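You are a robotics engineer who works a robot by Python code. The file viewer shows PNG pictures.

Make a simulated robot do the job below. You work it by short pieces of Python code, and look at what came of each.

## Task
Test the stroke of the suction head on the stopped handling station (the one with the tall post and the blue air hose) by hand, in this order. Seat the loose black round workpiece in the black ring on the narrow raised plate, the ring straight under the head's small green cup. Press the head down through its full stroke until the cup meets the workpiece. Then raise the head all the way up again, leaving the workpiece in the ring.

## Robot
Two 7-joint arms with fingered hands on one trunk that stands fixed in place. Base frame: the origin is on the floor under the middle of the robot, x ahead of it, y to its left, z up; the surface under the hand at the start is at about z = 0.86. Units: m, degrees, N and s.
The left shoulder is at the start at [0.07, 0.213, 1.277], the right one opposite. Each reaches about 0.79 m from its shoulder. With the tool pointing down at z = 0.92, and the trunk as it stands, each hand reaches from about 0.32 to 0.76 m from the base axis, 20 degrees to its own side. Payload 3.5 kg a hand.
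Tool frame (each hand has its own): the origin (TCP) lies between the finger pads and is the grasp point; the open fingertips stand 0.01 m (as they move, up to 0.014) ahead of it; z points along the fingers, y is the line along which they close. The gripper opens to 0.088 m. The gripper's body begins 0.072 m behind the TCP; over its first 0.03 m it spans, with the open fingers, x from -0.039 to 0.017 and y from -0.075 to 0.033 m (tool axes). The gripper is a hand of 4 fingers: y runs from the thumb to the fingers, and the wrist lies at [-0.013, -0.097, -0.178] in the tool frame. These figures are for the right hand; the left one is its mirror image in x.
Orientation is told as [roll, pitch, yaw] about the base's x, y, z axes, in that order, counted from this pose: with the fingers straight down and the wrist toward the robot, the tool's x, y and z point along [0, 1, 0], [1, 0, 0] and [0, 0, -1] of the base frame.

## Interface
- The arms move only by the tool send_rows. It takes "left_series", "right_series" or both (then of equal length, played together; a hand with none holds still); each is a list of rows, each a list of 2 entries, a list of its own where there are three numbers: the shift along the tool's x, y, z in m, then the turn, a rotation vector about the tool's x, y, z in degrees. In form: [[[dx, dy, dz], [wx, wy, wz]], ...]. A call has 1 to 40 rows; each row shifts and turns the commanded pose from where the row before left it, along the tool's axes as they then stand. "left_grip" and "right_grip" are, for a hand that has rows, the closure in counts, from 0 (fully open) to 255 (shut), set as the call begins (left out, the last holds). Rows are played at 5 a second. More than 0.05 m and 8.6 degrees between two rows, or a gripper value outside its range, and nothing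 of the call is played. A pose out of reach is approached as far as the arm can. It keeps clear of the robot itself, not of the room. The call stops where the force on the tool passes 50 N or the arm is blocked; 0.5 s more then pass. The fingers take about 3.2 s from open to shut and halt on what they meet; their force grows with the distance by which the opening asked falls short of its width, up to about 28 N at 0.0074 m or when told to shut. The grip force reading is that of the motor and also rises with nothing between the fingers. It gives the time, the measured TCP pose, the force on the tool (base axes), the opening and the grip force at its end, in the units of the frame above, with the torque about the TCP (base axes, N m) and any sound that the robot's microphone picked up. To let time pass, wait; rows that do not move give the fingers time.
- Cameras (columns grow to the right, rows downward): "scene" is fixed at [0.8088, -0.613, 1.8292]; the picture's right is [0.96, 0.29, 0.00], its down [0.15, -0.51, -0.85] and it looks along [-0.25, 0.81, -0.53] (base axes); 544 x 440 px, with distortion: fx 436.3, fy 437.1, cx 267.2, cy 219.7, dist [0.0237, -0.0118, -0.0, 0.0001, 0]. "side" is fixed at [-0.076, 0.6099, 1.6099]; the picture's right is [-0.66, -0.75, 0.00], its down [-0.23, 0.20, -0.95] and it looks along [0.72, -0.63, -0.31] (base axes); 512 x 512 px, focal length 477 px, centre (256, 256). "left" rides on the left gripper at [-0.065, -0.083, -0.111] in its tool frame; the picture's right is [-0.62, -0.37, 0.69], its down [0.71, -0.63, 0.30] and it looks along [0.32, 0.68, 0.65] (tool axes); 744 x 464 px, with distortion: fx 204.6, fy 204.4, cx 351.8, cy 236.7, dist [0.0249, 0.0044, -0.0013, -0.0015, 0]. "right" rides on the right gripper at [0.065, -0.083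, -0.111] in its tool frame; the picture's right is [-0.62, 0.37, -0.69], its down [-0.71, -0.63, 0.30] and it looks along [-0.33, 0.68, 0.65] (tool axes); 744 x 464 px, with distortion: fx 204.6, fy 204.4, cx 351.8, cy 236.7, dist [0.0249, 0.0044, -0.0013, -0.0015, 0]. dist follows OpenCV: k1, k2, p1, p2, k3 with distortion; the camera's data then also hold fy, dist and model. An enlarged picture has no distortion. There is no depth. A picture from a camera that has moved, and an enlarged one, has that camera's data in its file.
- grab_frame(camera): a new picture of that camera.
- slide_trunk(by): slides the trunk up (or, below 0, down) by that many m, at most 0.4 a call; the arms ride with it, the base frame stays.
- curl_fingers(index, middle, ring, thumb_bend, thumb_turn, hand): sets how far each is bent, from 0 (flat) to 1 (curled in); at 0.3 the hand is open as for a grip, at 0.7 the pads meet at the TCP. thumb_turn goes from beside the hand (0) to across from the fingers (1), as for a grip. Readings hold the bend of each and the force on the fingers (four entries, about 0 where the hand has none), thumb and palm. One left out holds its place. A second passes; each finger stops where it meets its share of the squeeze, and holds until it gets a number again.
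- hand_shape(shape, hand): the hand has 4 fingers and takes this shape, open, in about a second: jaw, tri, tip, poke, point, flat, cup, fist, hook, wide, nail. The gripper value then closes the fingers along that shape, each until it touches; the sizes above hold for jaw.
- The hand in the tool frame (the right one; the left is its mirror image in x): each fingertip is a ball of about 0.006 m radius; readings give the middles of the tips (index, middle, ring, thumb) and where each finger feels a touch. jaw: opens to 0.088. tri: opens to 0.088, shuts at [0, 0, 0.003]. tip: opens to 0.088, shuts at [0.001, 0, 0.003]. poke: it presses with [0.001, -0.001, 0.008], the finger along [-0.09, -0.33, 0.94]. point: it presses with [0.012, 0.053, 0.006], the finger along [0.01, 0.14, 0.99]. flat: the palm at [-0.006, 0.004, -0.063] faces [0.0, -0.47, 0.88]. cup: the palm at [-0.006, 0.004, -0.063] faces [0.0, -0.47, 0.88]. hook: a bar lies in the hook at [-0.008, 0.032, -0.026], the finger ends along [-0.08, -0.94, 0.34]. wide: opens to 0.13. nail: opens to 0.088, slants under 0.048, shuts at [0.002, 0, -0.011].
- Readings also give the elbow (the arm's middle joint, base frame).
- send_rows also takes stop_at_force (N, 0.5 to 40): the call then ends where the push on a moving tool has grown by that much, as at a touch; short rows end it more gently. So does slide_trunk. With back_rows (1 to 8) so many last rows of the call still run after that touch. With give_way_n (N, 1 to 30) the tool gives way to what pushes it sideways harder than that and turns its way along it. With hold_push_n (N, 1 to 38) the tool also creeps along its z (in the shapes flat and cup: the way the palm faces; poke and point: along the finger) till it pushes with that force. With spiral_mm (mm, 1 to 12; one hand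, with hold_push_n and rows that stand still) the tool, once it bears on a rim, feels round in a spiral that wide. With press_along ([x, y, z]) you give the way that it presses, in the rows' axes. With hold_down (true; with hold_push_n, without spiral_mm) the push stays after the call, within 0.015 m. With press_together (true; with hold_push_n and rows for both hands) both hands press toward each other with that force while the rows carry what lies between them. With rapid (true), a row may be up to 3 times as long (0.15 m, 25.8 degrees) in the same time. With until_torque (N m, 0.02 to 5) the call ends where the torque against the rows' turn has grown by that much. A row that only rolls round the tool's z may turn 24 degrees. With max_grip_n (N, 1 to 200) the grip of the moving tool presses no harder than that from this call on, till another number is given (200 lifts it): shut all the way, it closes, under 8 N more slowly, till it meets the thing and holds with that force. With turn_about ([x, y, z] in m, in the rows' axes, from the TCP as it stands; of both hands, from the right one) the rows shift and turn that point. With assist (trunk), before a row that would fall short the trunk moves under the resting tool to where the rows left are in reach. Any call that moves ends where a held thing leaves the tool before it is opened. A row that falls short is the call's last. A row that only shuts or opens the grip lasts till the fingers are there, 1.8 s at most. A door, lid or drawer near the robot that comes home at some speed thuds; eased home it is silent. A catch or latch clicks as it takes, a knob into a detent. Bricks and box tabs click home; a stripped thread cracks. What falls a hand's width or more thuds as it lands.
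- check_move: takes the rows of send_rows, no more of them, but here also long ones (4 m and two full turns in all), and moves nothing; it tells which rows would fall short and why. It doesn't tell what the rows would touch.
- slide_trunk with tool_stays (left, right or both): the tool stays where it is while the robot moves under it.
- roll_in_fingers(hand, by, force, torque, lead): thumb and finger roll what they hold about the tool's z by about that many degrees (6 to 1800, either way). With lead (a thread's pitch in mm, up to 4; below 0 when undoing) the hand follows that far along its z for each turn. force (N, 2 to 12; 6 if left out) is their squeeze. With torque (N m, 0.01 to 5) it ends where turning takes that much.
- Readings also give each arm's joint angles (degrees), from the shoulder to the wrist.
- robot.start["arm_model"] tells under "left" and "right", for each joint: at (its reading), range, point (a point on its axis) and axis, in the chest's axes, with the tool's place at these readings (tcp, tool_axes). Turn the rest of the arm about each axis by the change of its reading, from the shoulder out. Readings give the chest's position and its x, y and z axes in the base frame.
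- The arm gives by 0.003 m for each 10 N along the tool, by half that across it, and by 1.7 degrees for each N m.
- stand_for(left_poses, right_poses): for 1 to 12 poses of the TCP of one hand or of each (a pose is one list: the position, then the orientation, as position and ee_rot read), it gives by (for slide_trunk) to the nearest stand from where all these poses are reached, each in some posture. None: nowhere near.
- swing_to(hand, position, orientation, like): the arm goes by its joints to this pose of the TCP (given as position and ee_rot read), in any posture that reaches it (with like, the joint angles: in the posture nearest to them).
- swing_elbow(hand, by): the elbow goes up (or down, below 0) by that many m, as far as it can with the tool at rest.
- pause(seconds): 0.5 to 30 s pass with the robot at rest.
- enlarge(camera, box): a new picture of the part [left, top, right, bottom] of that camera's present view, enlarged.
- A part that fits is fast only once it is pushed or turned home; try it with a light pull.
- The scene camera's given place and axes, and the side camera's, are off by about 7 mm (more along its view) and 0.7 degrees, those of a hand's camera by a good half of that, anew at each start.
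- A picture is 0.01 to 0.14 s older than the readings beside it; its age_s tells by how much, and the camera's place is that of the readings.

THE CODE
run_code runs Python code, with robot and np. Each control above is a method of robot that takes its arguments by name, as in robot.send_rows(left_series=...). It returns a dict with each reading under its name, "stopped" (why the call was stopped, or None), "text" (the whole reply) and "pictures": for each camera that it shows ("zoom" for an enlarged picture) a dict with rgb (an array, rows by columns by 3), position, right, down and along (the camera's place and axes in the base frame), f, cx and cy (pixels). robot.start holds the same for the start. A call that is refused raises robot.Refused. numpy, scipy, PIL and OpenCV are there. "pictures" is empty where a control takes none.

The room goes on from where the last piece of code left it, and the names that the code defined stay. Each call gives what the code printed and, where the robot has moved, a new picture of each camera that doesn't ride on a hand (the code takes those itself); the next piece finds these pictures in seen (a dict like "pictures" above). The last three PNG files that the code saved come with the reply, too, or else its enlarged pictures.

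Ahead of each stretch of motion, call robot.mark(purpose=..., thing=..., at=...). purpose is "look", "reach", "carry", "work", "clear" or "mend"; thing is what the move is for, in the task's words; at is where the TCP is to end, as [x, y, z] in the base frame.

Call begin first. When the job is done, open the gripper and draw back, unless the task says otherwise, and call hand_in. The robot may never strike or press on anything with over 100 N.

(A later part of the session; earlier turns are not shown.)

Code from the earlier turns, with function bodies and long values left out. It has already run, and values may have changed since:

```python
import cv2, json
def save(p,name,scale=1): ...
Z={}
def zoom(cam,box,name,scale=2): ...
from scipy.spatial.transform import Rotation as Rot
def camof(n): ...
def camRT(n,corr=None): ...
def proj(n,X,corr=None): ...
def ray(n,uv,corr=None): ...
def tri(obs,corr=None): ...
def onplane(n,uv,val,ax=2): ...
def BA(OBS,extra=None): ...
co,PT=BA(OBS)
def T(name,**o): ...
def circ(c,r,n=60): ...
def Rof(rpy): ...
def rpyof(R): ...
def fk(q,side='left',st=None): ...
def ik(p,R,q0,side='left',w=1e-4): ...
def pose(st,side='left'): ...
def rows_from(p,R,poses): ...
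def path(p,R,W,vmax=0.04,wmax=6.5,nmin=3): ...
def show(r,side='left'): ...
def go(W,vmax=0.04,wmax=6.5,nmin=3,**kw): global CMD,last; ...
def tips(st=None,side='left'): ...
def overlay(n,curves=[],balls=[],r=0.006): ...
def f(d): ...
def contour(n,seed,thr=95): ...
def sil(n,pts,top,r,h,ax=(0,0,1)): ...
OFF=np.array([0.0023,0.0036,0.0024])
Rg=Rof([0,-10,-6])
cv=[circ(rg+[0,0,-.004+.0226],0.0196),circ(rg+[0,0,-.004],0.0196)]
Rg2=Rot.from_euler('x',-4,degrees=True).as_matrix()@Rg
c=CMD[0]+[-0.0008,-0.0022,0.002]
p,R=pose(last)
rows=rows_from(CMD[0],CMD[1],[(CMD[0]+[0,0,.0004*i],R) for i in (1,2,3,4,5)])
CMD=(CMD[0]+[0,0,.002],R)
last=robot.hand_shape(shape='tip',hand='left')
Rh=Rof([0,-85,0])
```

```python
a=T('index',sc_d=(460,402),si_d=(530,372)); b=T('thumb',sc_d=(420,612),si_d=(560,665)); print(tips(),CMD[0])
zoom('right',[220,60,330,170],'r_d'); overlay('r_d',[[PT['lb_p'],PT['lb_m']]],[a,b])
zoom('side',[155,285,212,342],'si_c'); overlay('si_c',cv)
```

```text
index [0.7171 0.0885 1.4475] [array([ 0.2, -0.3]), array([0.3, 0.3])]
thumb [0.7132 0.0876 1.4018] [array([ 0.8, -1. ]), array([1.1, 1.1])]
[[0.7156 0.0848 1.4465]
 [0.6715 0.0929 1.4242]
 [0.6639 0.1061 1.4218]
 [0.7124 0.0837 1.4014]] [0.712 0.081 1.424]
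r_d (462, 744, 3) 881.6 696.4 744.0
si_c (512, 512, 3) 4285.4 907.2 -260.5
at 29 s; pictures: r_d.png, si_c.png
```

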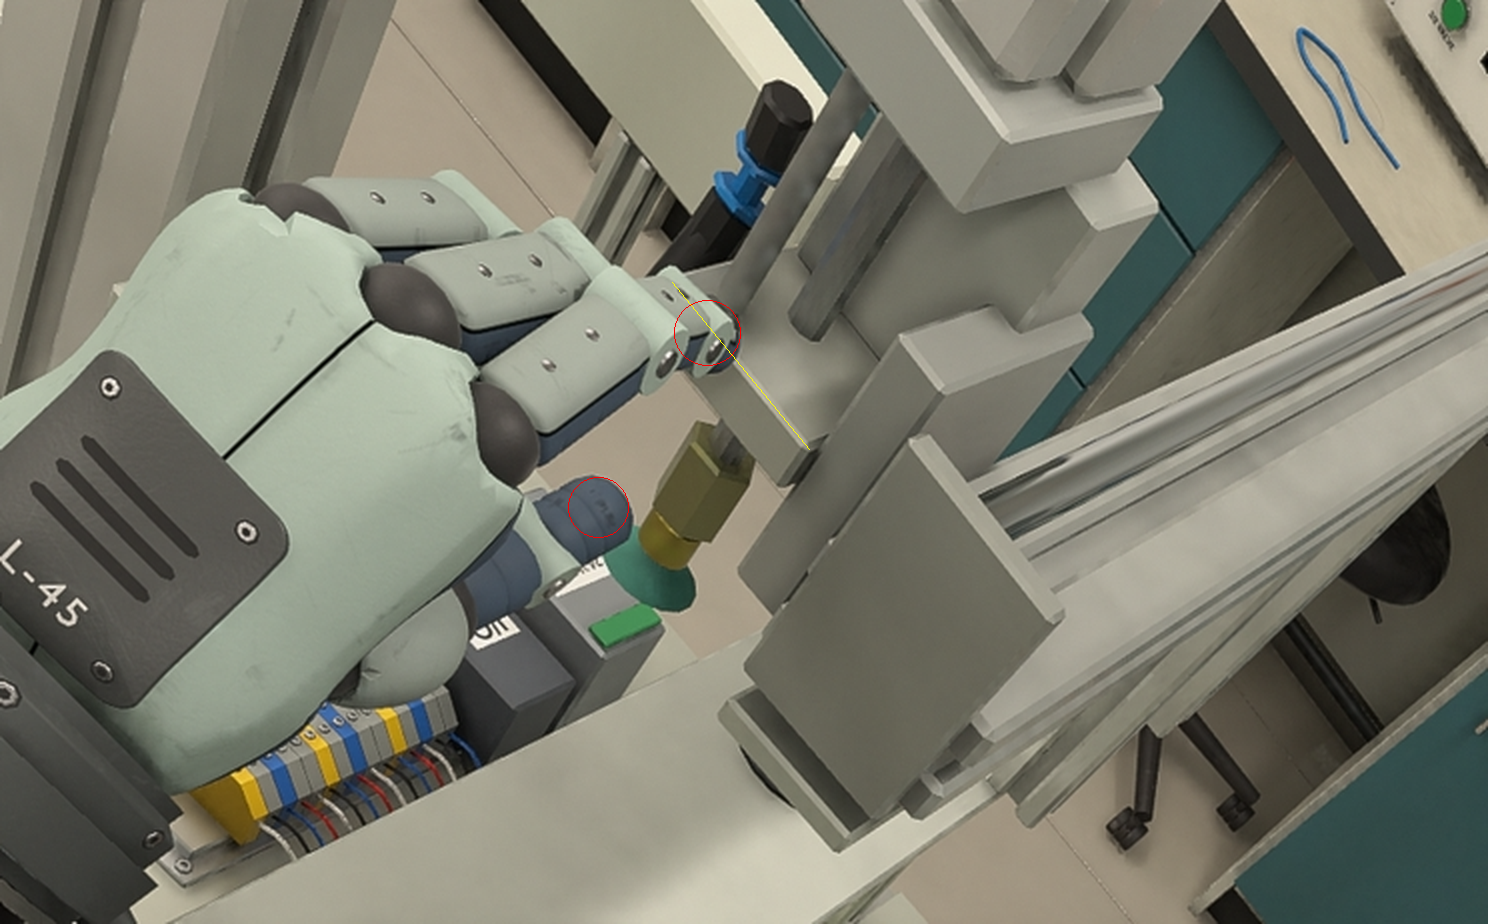

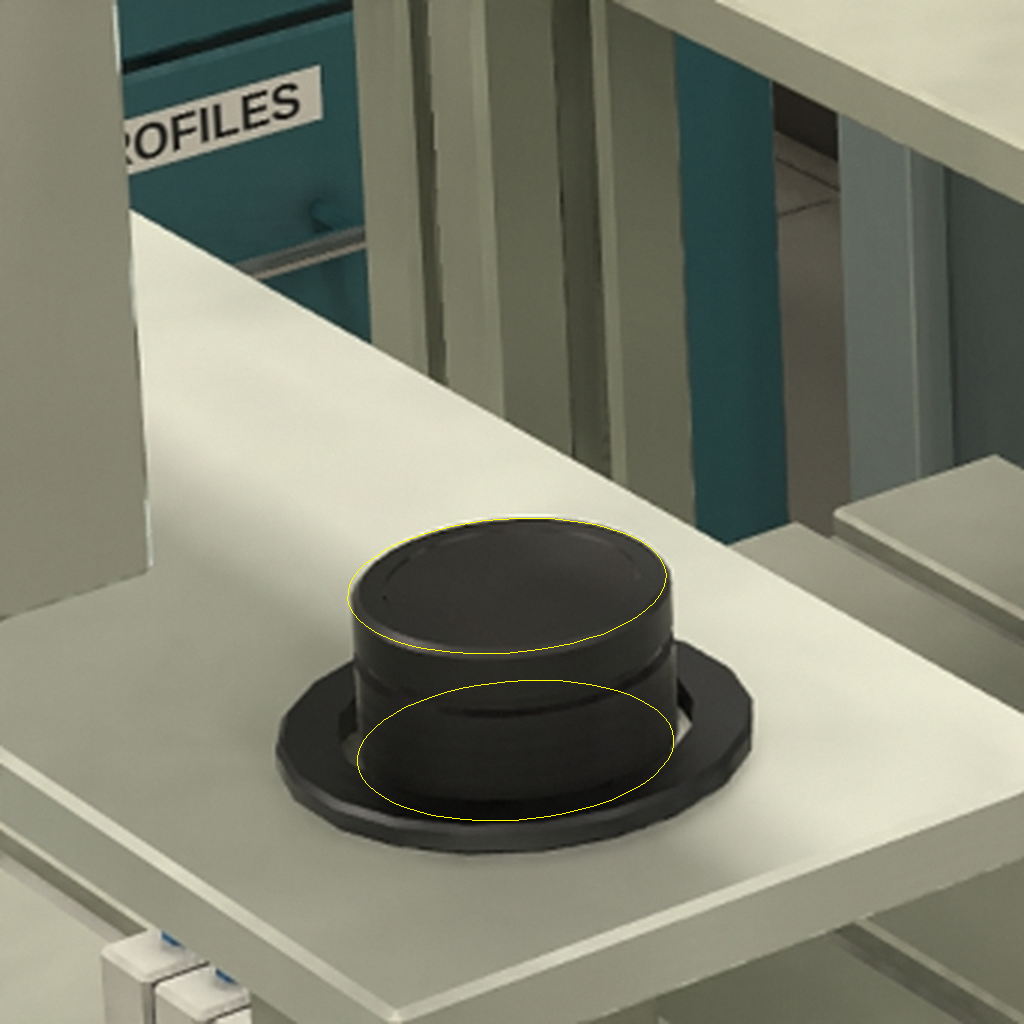

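```python
go([(CMD[0]+[0.015,-0.004,0.0008],Rh),(CMD[0]+[0.033,-0.004,0.0008],Rh)],vmax=0.012,stop_at_force=4,left_grip=178)
if last['stopped'] is None:
    last=robot.send_rows(left_series=[[[0,0,0],[0,0,0]]],left_grip=255,max_grip_n=16); show(last)
zoom('side',[150,160,230,240],'si_d'); overlay('si_d',[],tips()+OFF)
zoom('right',[220,60,330,170],'r_d')
zoom('left',[280,170,460,320],'l_d')
```

```text
6 rows
stopped: None t 30.9
  left_position [0.7437, 0.0817, 1.4247]
  left_ee_rot [-11.9, -85.0, 11.6]
  left_contact_force [0.8, -0.7, -0.8]
  left_torque [0.0, 0.01, -0.01]
  left_finger_gap 0.0252
  left_finger_force 0.0
  left_shape tip
  left_bend [0.57, 0.93, 0.95, 0.58, 1.0]
  left_finger forces [0.0, 0.0, 0.0, 0.1, 0.0, 0.0]
  left_fingertips [[0.0002, 0.0195, 0.0043], [0.0073, -0.0034, -0.0399], [0.0214, -0.0062, -0.0464], [-0.0003, -0.0204, 0.0014]]
  left_joint angles [134.2, -6.7, 19.6, 73.3, 23.2, 62.3, 3.7]
  left_elbow [0.2997, 0.1688, 1.4604]
  left joints allow a turn about the tool's z of [20.0, -140.0]
  chest position [0.0052, 0.0009, 1.2766]
stopped: None t 32.4
  left_position [0.7439, 0.0808, 1.4256]
  left_ee_rot [-12.8, -85.2, 12.5]
  left_contact_force [0.8, -0.1, 2.7]
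  left_mean force [0.4, -0.04, 1.16]
  left_torque [-0.01, -0.08, 0.06]
  left_finger_gap 0.0056
  left_finger_force 16.2
  left_shape tip
  left_bend [0.65, 0.97, 0.98, 0.65, 1.0]
  left_finger forces [17.2, 0.0, 0.0, 0.1, 14.6, 0.1]
  left_fingertips [[-0.0011, 0.0094, 0.004], [0.0069, -0.0024, -0.0449], [0.0211, -0.0062, -0.05], [0.0001, -0.0103, 0.0017]]
  left_touch [[-0.0006, 0.0059, 0.0043], None, None, [0.0002, -0.0083, 0.0017]]
  left_joint angles [134.3, -6.7, 19.5, 73.2, 23.2, 62.3, 3.7]
  left_elbow [0.2961, 0.1674, 1.4615]
  left joints allow a turn about the tool's z of [20.0, -140.0]
  chest position [0.0052, 0.0008, 1.2767]
si_d (512, 512, 3) 3053.3 678.4 614.4
r_d (462, 744, 3) 881.6 696.4 744.0
l_d (462, 744, 3) 631.4 316.1 205.1
at 32 s; pictures: scene, side, si_d.png, r_d.png, l_d.png
```

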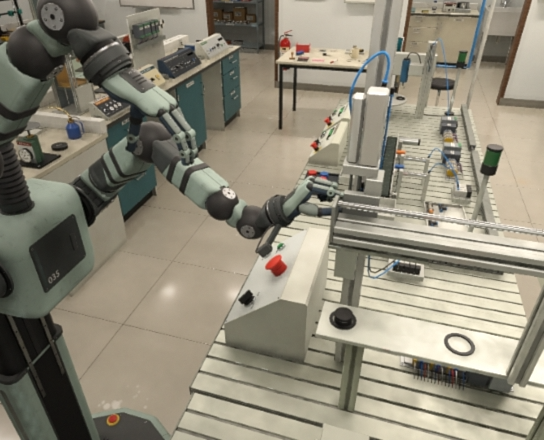

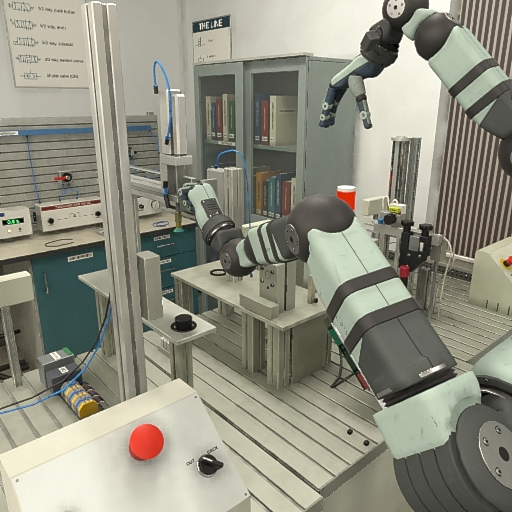

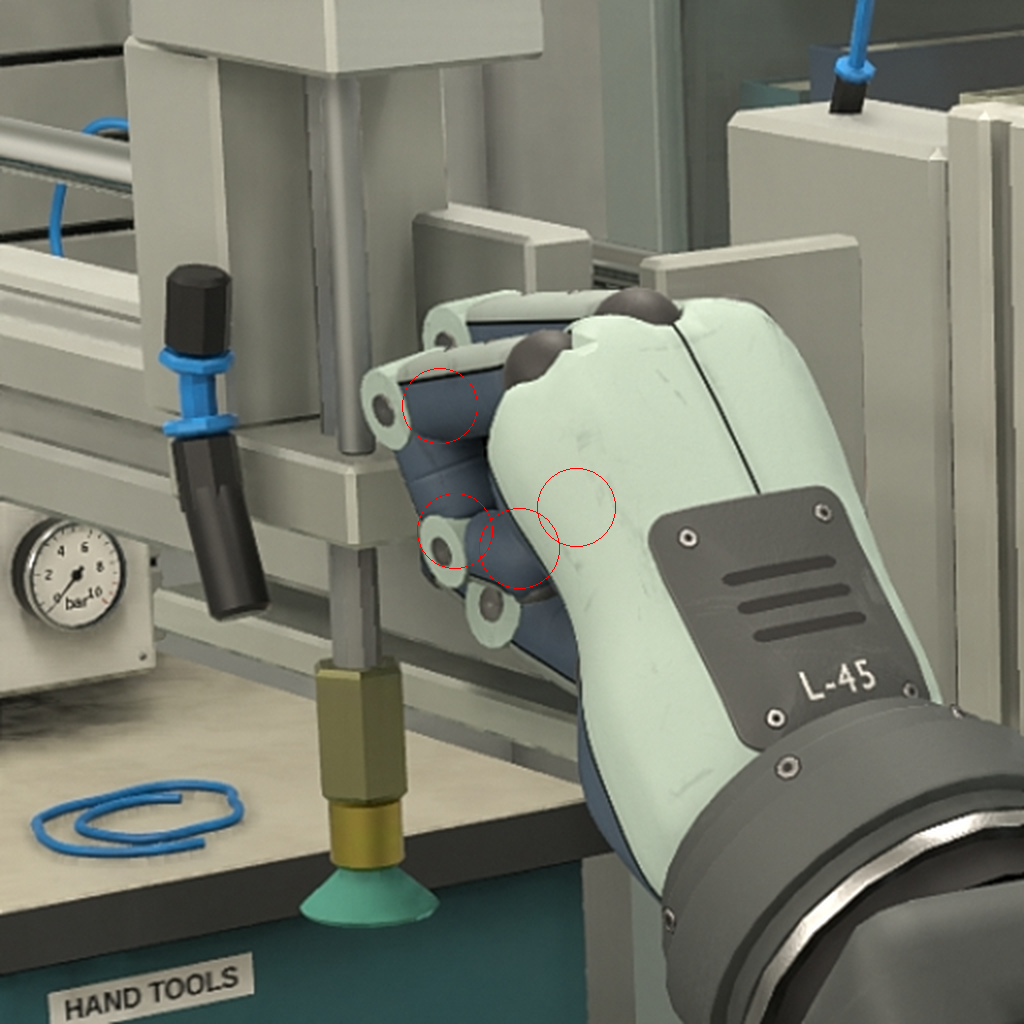

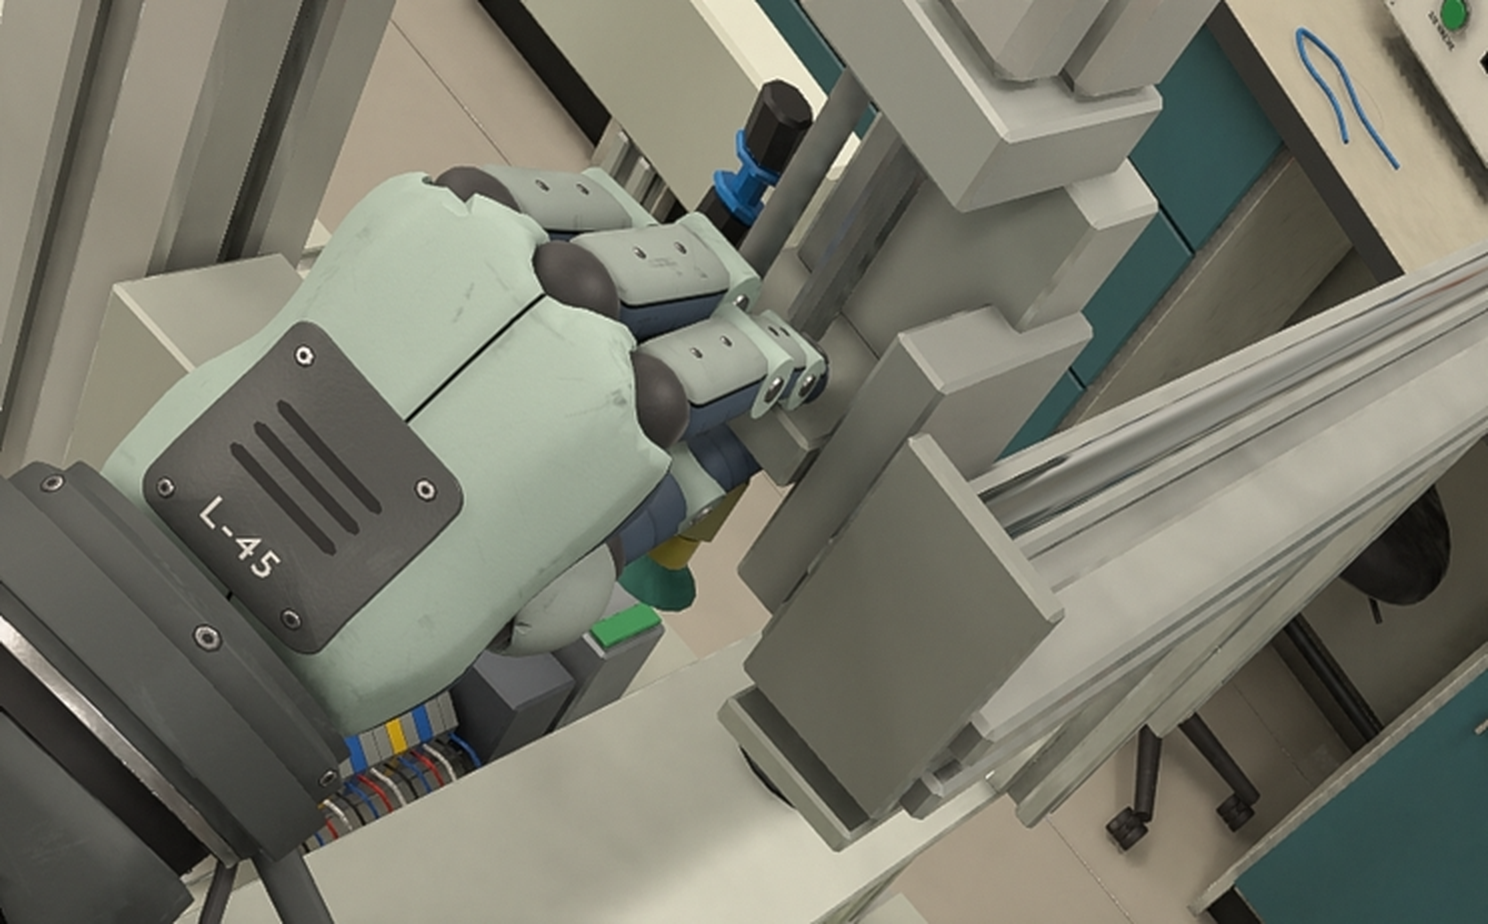

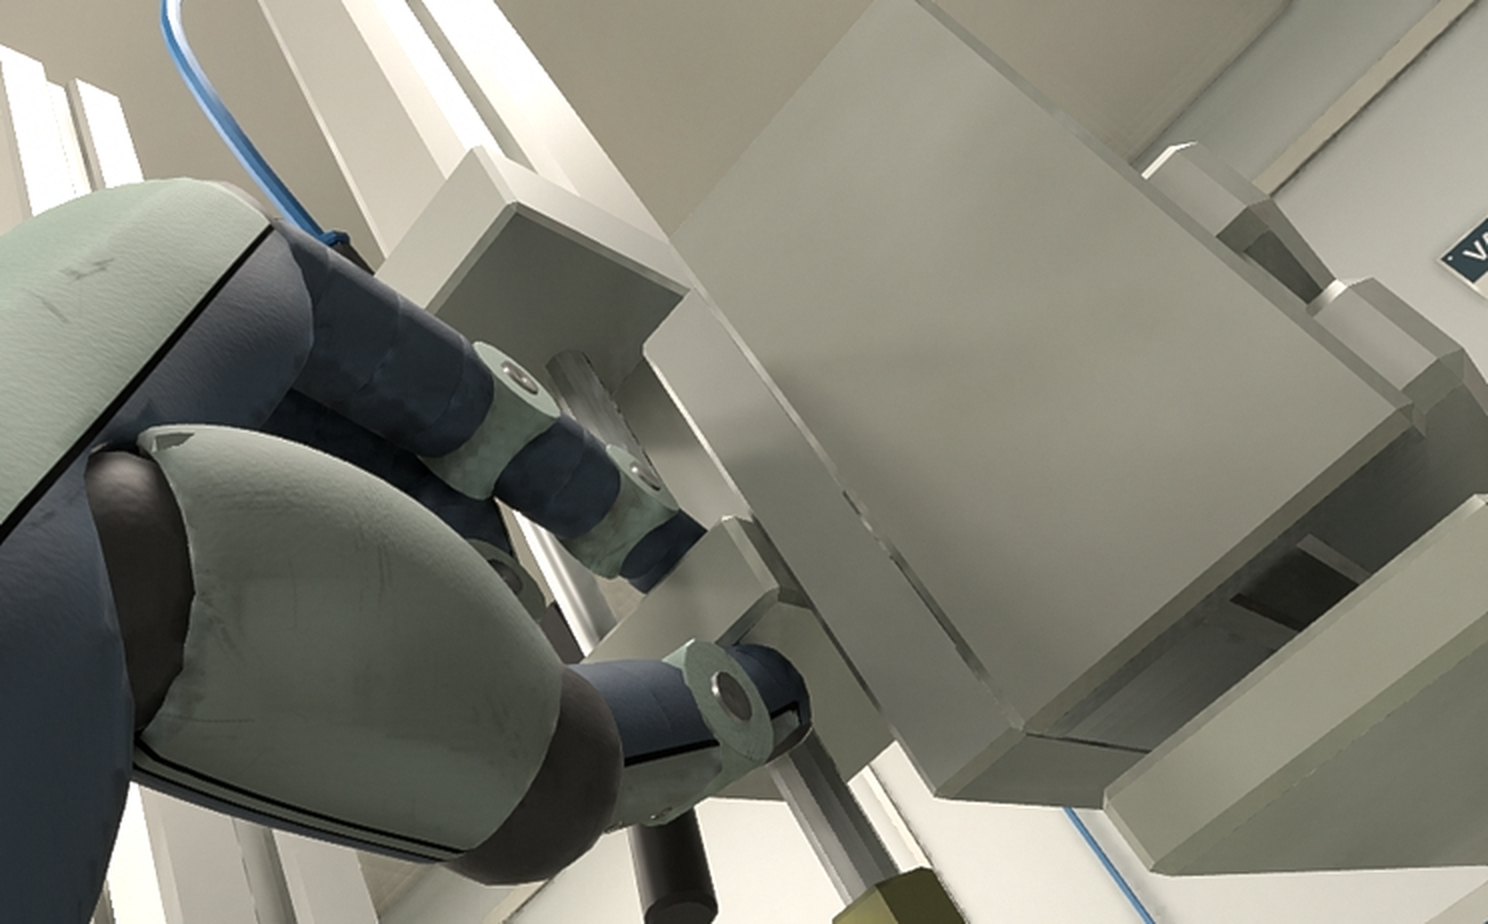

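```python
TOP=CMD[0].copy()
robot.mark(purpose='work',thing='suction head, pressed down to the workpiece',at=[0.744,0.081,1.225])
go([(TOP-[0,0,0.025],Rh)],vmax=0.006,stop_at_force=15)
zoom('side',[140,150,240,250],'si_e')
zoom('left',[280,170,460,320],'l_d')
```

```text
8 rows
stopped: stopped in row 7 (left hand): the force on the tool changed by as much as was asked; the commanded pose now lies on the row's line, as far along as the tool got t 34.3
  left_position [0.7434, 0.0806, 1.4214]
  left_ee_rot [-16.5, -86.2, 16.1]
  left_contact_force [-1.5, -0.7, 4.3]
  left_torque [0.01, -0.08, 0.0]
  left_finger_gap 0.0056
  left_finger_force 15.6
  left_shape tip
  left_bend [0.6, 1.0, 1.0, 0.66, 1.0]
  left_finger forces [17.6, 0.1, 0.0, 0.1, 13.3, 0.0]
  left_fingertips [[-0.0003, 0.0134, 0.0056], [0.0068, -0.0018, -0.0487], [0.0212, -0.0042, -0.0555], [-0.0013, -0.007, 0.0006]]
  left_touch [[0.0004, 0.0107, 0.0046], None, None, [-0.0014, -0.0028, 0.0017]]
  left_joint angles [133.2, -6.8, 19.4, 73.0, 23.1, 64.3, 3.9]
  left_elbow [0.3013, 0.1694, 1.4573]
  left joints allow a turn about the tool's z of [20.0, -140.0]
  chest position [0.0014, -0.0011, 1.2767]
si_e (512, 512, 3) 2442.7 593.9 542.7
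l_d (462, 744, 3) 631.4 316.1 205.1
at 34 s; pictures: scene, side, si_e.png, l_d.png
```

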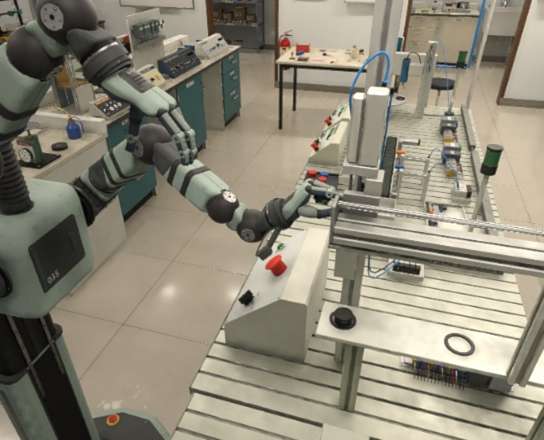

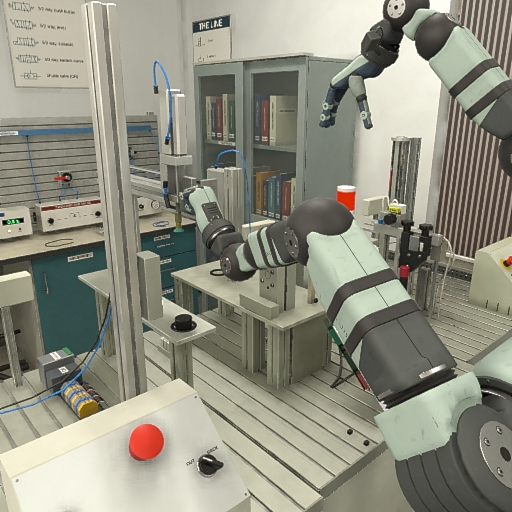

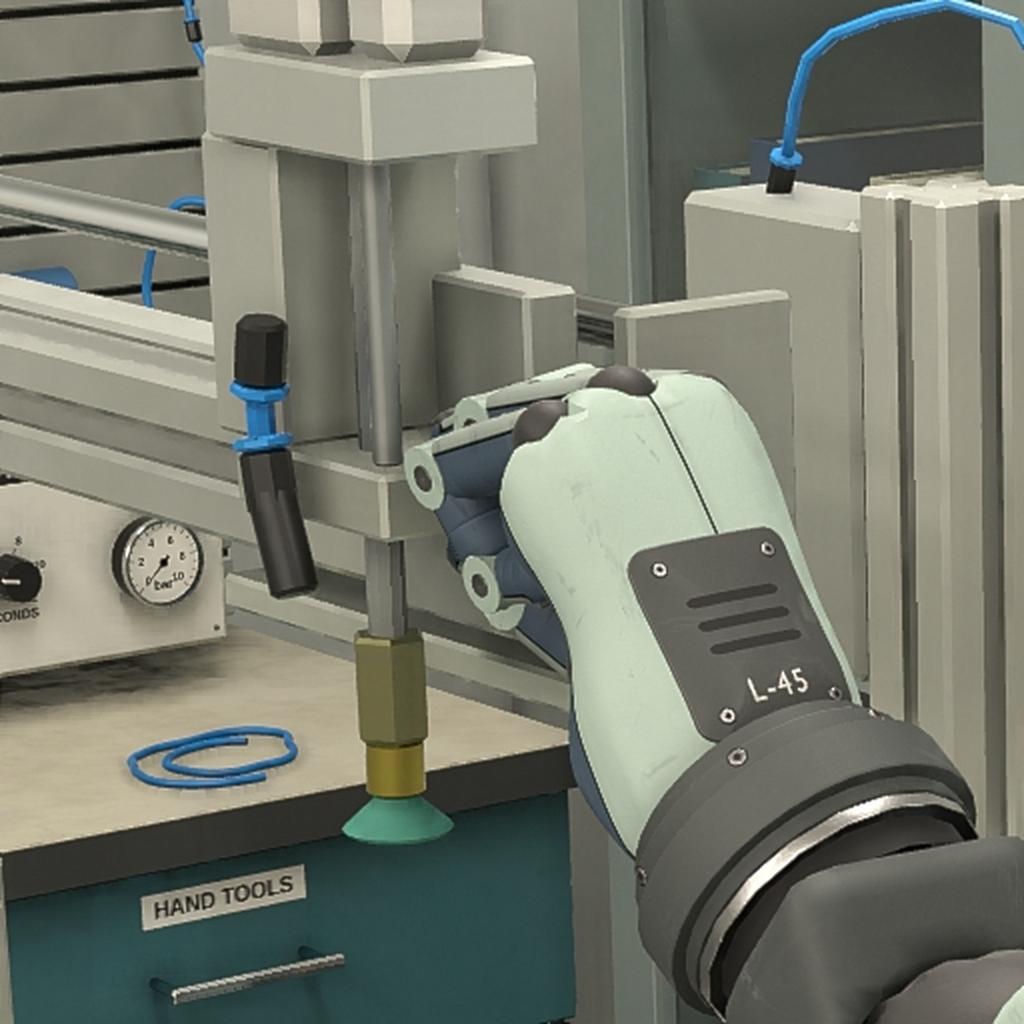

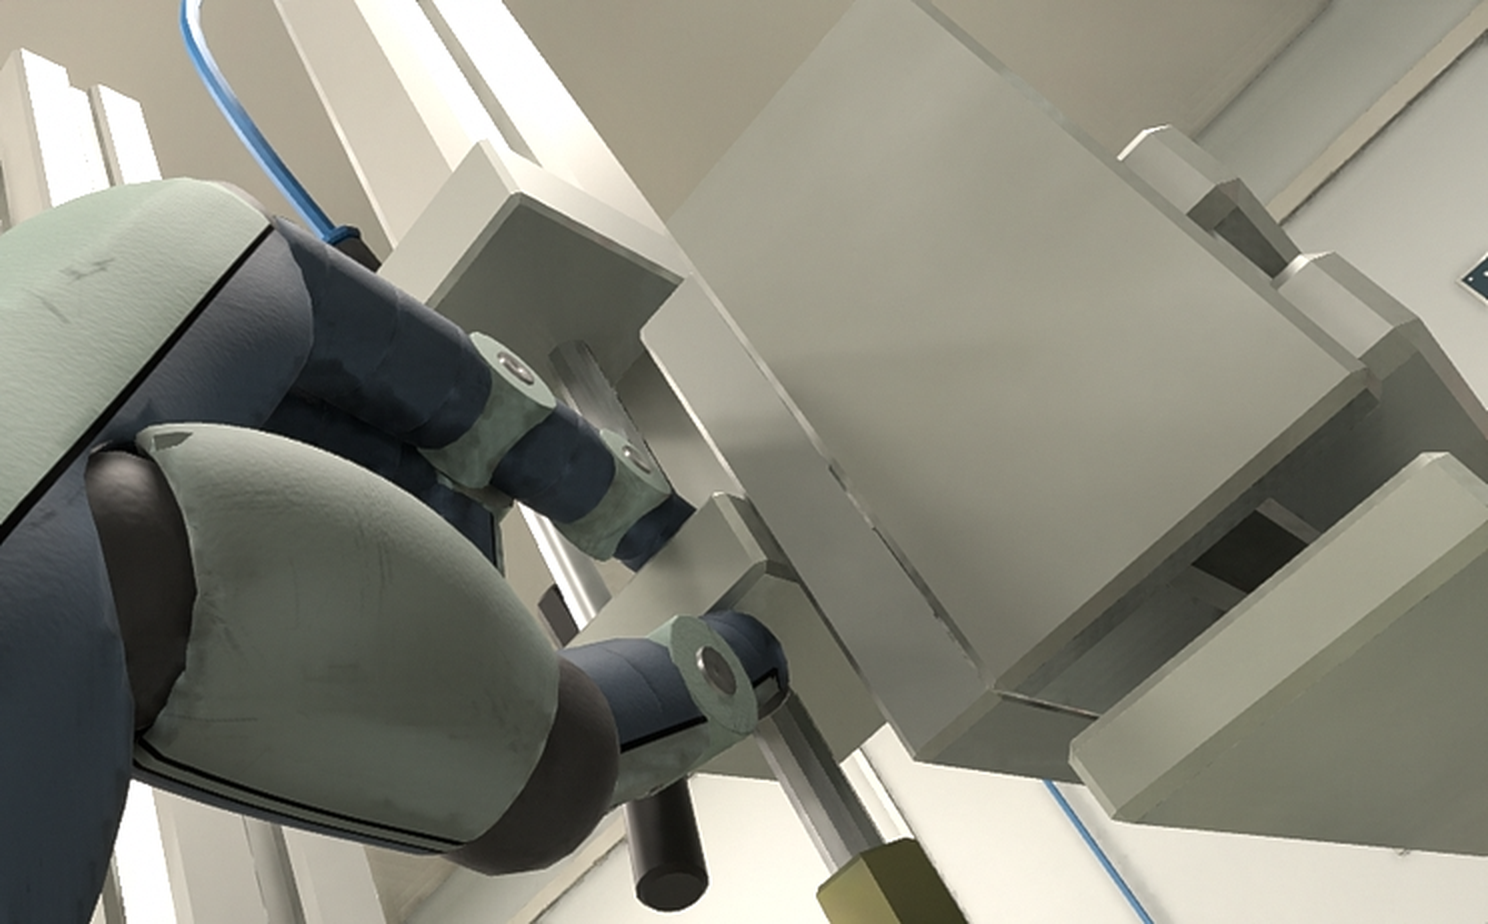

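```python
print(last['text'])
def gray(n): return cv2.cvtColor(np.asarray(Z[n]['rgb']).astype(np.uint8),cv2.COLOR_RGB2GRAY).astype(np.float32)
def shift(a,b,box):
    x0,y0,x1,y1=[v//2 for v in box]; A=gray(a)[y0:y1,x0:x1]; B=gray(b)
    M=np.array([[1,0,x0],[0,1,y0]],np.float32)
    cc,M=cv2.findTransformECC(A,B,M,cv2.MOTION_TRANSLATION,(3,200,1e-7),None,3); return round(cc,3),M[:,2]-[x0,y0]
zoom('side',[140,140,240,240],'si_h3'); zoom('side',[150,160,230,240],'si_d2')
for nm,b in dict(cup=(335,860,465,960),nut=(345,715,440,860),lb=(320,560,400,660),fit=(225,405,300,570),ub=(300,160,545,280),ref=(690,240,900,360)).items(): print(nm,shift('si_head2','si_h3',b))
for nm,b in dict(cup=(290,800,450,940),lb=(270,430,365,560),fit=(150,255,245,450),ub=(200,10,545,100),ref=(720,50,950,180)).items(): print(nm,shift('si_d','si_d2',b))
zoom('side',[110,50,250,190],'si_top')
zoom('side',[150,150,200,200],'si_top2')
zoom('left',[330,230,420,330],'l_e')
```

```text
time_s: 34.3
left_position: [0.7434, 0.0806, 1.4214]
left_ee_rot: [-16.5, -86.2, 16.1]
left_contact_force: [-1.5, -0.7, 4.3]
left_torque: [0.01, -0.08, 0.0]
left_finger_gap: 0.0056
left_finger_force: 15.6
left_shape: tip
left_bend: [0.6, 1.0, 1.0, 0.66, 1.0]
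left_finger forces: [17.6, 0.1, 0.0, 0.1, 13.3, 0.0]
left_fingertips: [[-0.0003, 0.0134, 0.0056], [0.0068, -0.0018, -0.0487], [0.0212, -0.0042, -0.0555], [-0.0013, -0.007, 0.0006]]
left_touch: [[0.0004, 0.0107, 0.0046], -, -, [-0.0014, -0.0028, 0.0017]]
left_joint angles: [133.2, -6.8, 19.4, 73.0, 23.1, 64.3, 3.9]
left_elbow: [0.3013, 0.1694, 1.4573]
right_position: [0.4877, -0.0998, 1.5762]
right_ee_rot: [0.1, 0.1, 0.1]
right_contact_force: [-0.2, -0.1, -0.2]
right_torque: [0.04, -0.01, -0.04]
right_finger_gap: 0.0876
right_finger_force: 0.0
right_shape: jaw
right_bend: [0.3, 0.3, 0.3, 0.3, 0.97]
right_finger forces: [0.0, 0.0, 0.1, 0.0, 0.0, 0.1]
right_fingertips: [[0.0048, 0.0486, 0.0019], [-0.0089, 0.0496, 0.0041], [-0.023, 0.0503, -0.0002], [0.0006, -0.0499, 0.0009]]
right_joint angles: [162.2, -9.0, 6.1, 31.3, 2.2, -93.4, 8.6]
right_elbow: [0.1828, -0.1656, 1.545]
left joints allow a turn about the tool's z of: [20.0, -140.0]
trunk travel left (down, up): [-0.841, -0.001]
chest position: [0.0014, -0.0011, 1.2767]
chest axes: [[1.0, 0.0001, -0.0018], [-0.0001, 1.0, 0.0005], [0.0018, -0.0005, 1.0]]
stopped in row 7 (left hand): the force on the tool changed by as much as was asked; the commanded pose now lies on the row's line, as far along as the tool got
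si_h3 (512, 512, 3) 2442.7 593.9 593.9
si_d2 (512, 512, 3) 3053.3 678.4 614.4
cup (0.994, array([-0.1057,  0.1256]))
nut (0.987, array([0.0315, 0.1743]))
lb (0.883, array([-0.8976, -0.1881]))
fit (0.999, array([-0.0217, -0.0036]))
ub (0.996, array([-0.0345,  0.0254]))
ref (1.0, array([0.045 , 0.0288]))
cup (1.0, array([-0.0237,  0.0362]))
lb (0.988, array([ 0.0217, -0.0471]))
fit (0.999, array([-0.0499, -0.007 ]))
ub (0.999, array([-0.0594,  0.0174]))
ref (1.0, array([-0.0098,  0.0161]))
si_top (512, 512, 3) 1744.8 533.9 753.4
si_top2 (512, 512, 3) 4885.3 1085.4 1085.4
l_e (462, 744, 3) 947.6 264.7 30.8
at 34 s; pictures: si_top.png, si_top2.png, l_e.png
```

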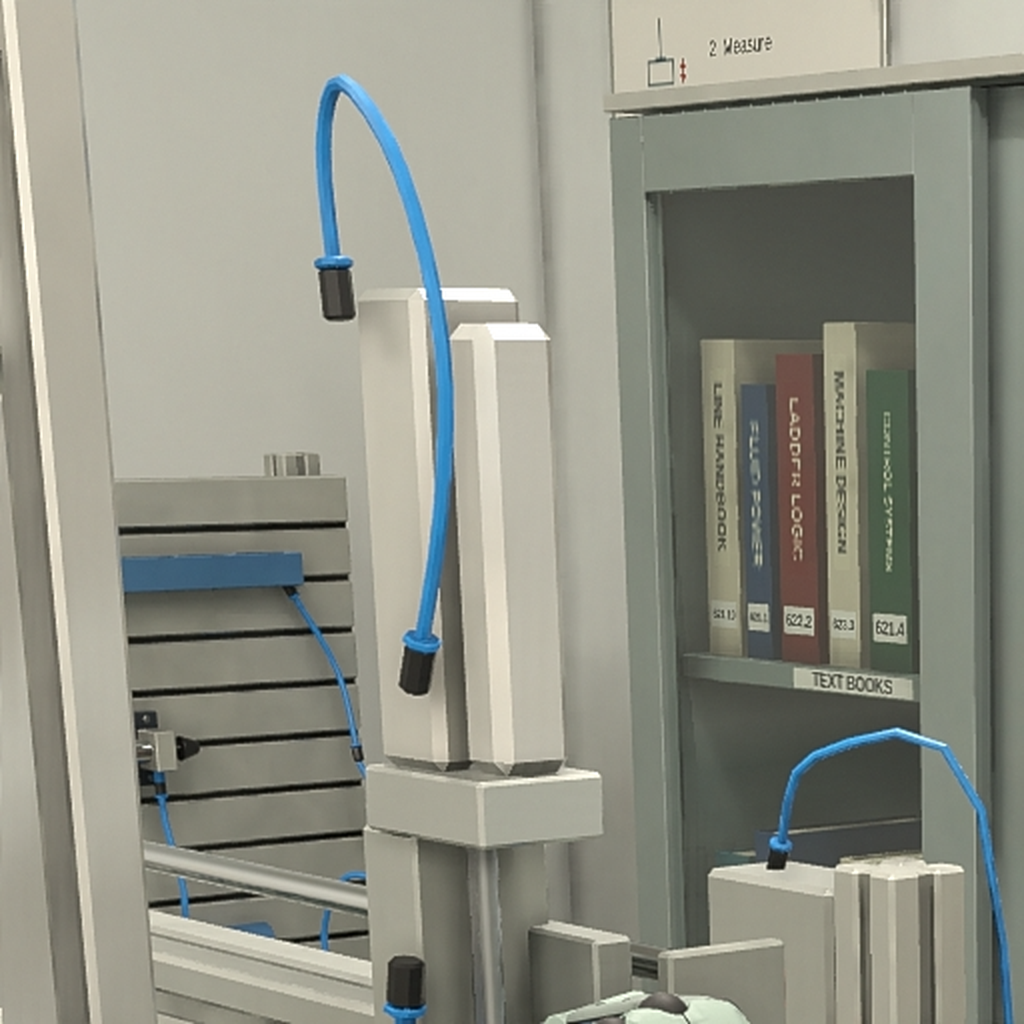

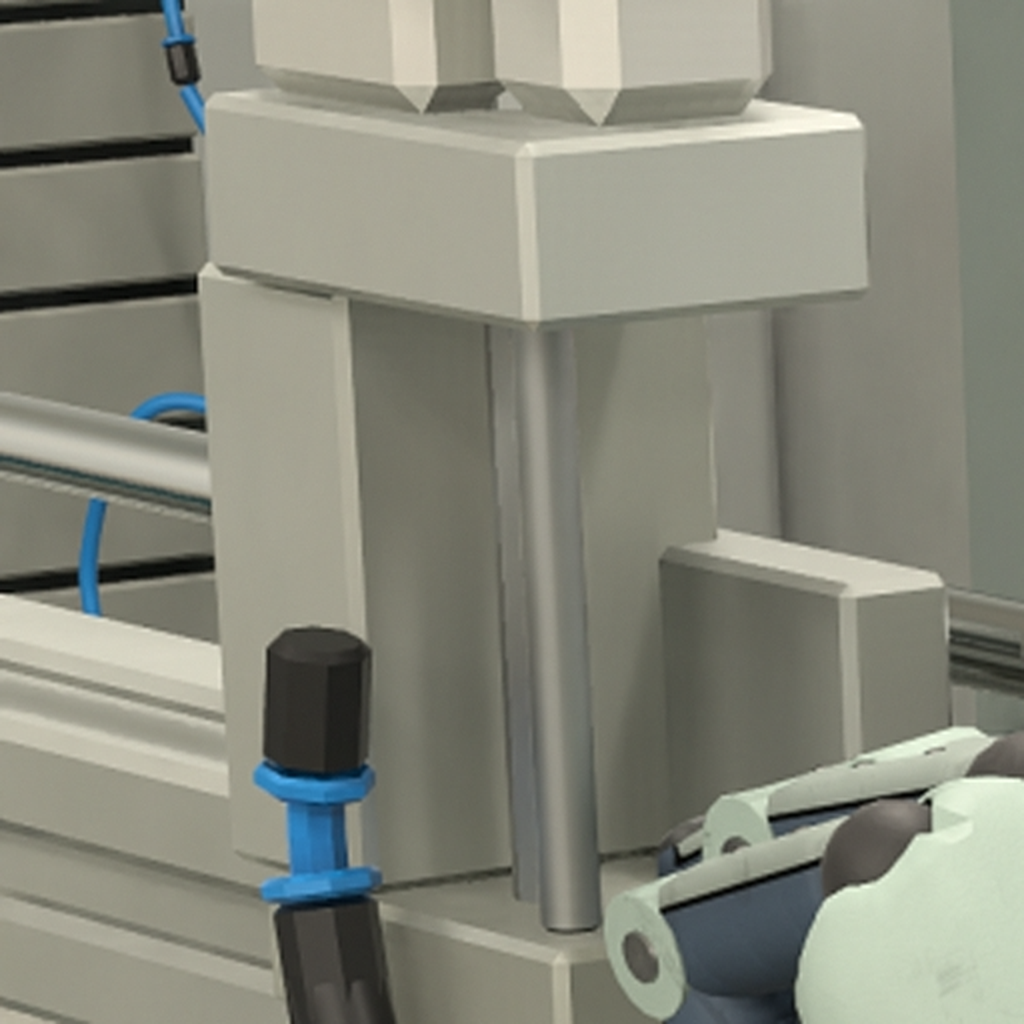

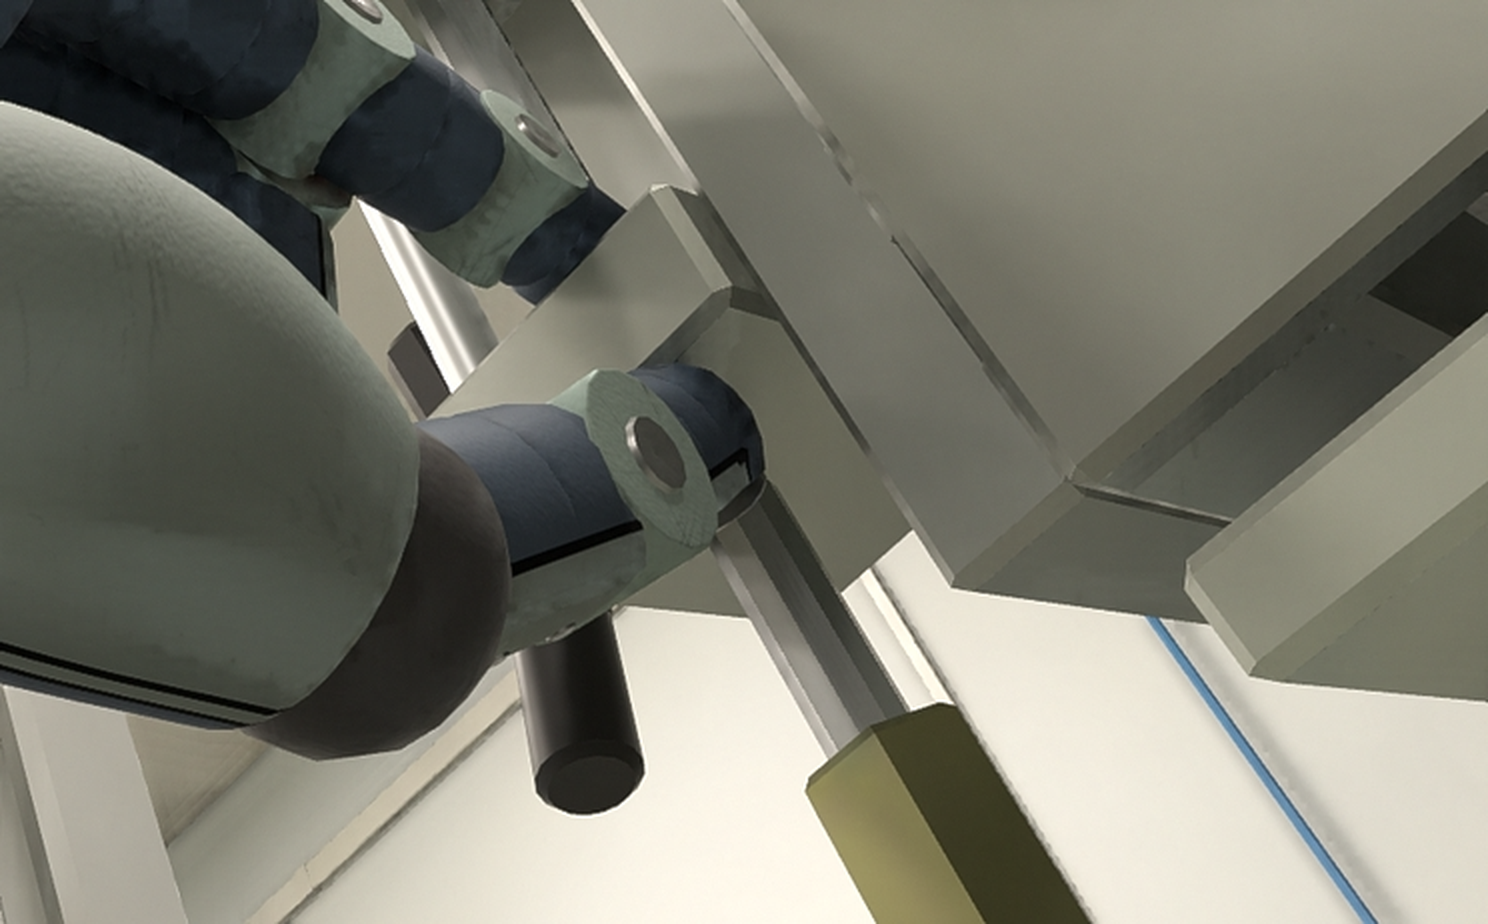

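```python
print('side, on y=0.1075')
for nm,uv in dict(lb_top_front=(383,582),lb_bot_front=(385,642),bb_bot_back=(220,528),bb_top_back=(204,238),bb_top_front=(274,252),ub_back_top=(207,165),ub_back_bot=(208,232)).items(): print(nm,onplane('si_head2',uv,0.1075,1))
T('bb top back -y',sc_h2=(672,378),r_head=(922,395))
T('bb top front -y',sc_h2=(505,358),r_head=(881,410))
T('ub top back -y',sc_h2=(627,247),r_head=(927,312))
T('carr top back -y',sc_h2=(647,549),r_head=(876,484))
T('carr top front -y',sc_h2=(274,503),r_head=(767,530))
T('inner corner',l_head=(730,510),si_head2=(437,527))
T('sleeve top',sc_head=(500,222),si_top=(500,325))
T('cyl top',sc_head=(577,203),si_top=(438,290))
for uv in [(735,310),(915,530),(845,595),(750,617),(625,608)]: print(uv,onplane('l_e',uv,1.418))
for uv in [(955,587),(1075,483)]: print(uv,onplane('l_e',uv,1.391))
zoom('side',[155,185,185,215],'si_lb')
zoom('right',[280,85,325,130],'r_lb')
zoom('left',[355,240,395,295],'l_lb')
```

```text
side, on y=0.1075
lb_top_front [0.7398 0.1075 1.4312]
lb_bot_front [0.7402 0.1075 1.4192]
bb_bot_back [0.8011 0.1075 1.4335]
bb_top_back [0.8003 0.1075 1.492 ]
bb_top_front [0.7737 0.1075 1.4917]
ub_back_top [0.7974 0.1075 1.5066]
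ub_back_bot [0.7986 0.1075 1.4933]
bb top back -y [0.8031 0.0642 1.4917] [array([-1.7,  3.4]), array([ 0.8, -2.4])]
bb top front -y [0.7768 0.063  1.4923] [array([-0.7,  1.4]), array([ 0.3, -1.1])]
ub top back -y [0.7931 0.0726 1.5103] [array([-0.1,  0.1]), array([ 0. , -0.1])]
carr top back -y [0.8037 0.0594 1.4633] [array([-0.2,  0.4]), array([ 0.1, -0.3])]
carr top front -y [0.743  0.0582 1.4631] [array([ 1. , -1.7]), array([-0.4,  1.3])]
inner corner [0.7761 0.0718 1.4329] [array([ 0.8, -0.1]), array([-0.9, -0.6])]
sleeve top [0.7471 0.089  1.6247] [array([ 0.4, -1.2]), array([0.7, 1.7])]
cyl top [0.7755 0.0898 1.634 ] [array([ 0.2, -0.5]), array([0.3, 0.7])]
(735, 310) [0.7418 0.0679 1.418 ]
(915, 530) [0.7934 0.0871 1.418 ]
(845, 595) [0.794  0.0976 1.418 ]
(750, 617) [0.7832 0.1023 1.418 ]
(625, 608) [0.7645 0.1029 1.418 ]
(955, 587) [0.7417 0.065  1.391 ]
(1075, 483) [0.7415 0.0541 1.391 ]
si_lb (512, 512, 3) 7633.3 1632.0 1152.0
r_lb (462, 744, 3) 2160.6 883.6 1574.2
l_lb (462, 744, 3) 1719.8 177.1 -28.2
at 34 s; pictures: si_lb.png, r_lb.png, l_lb.png
```

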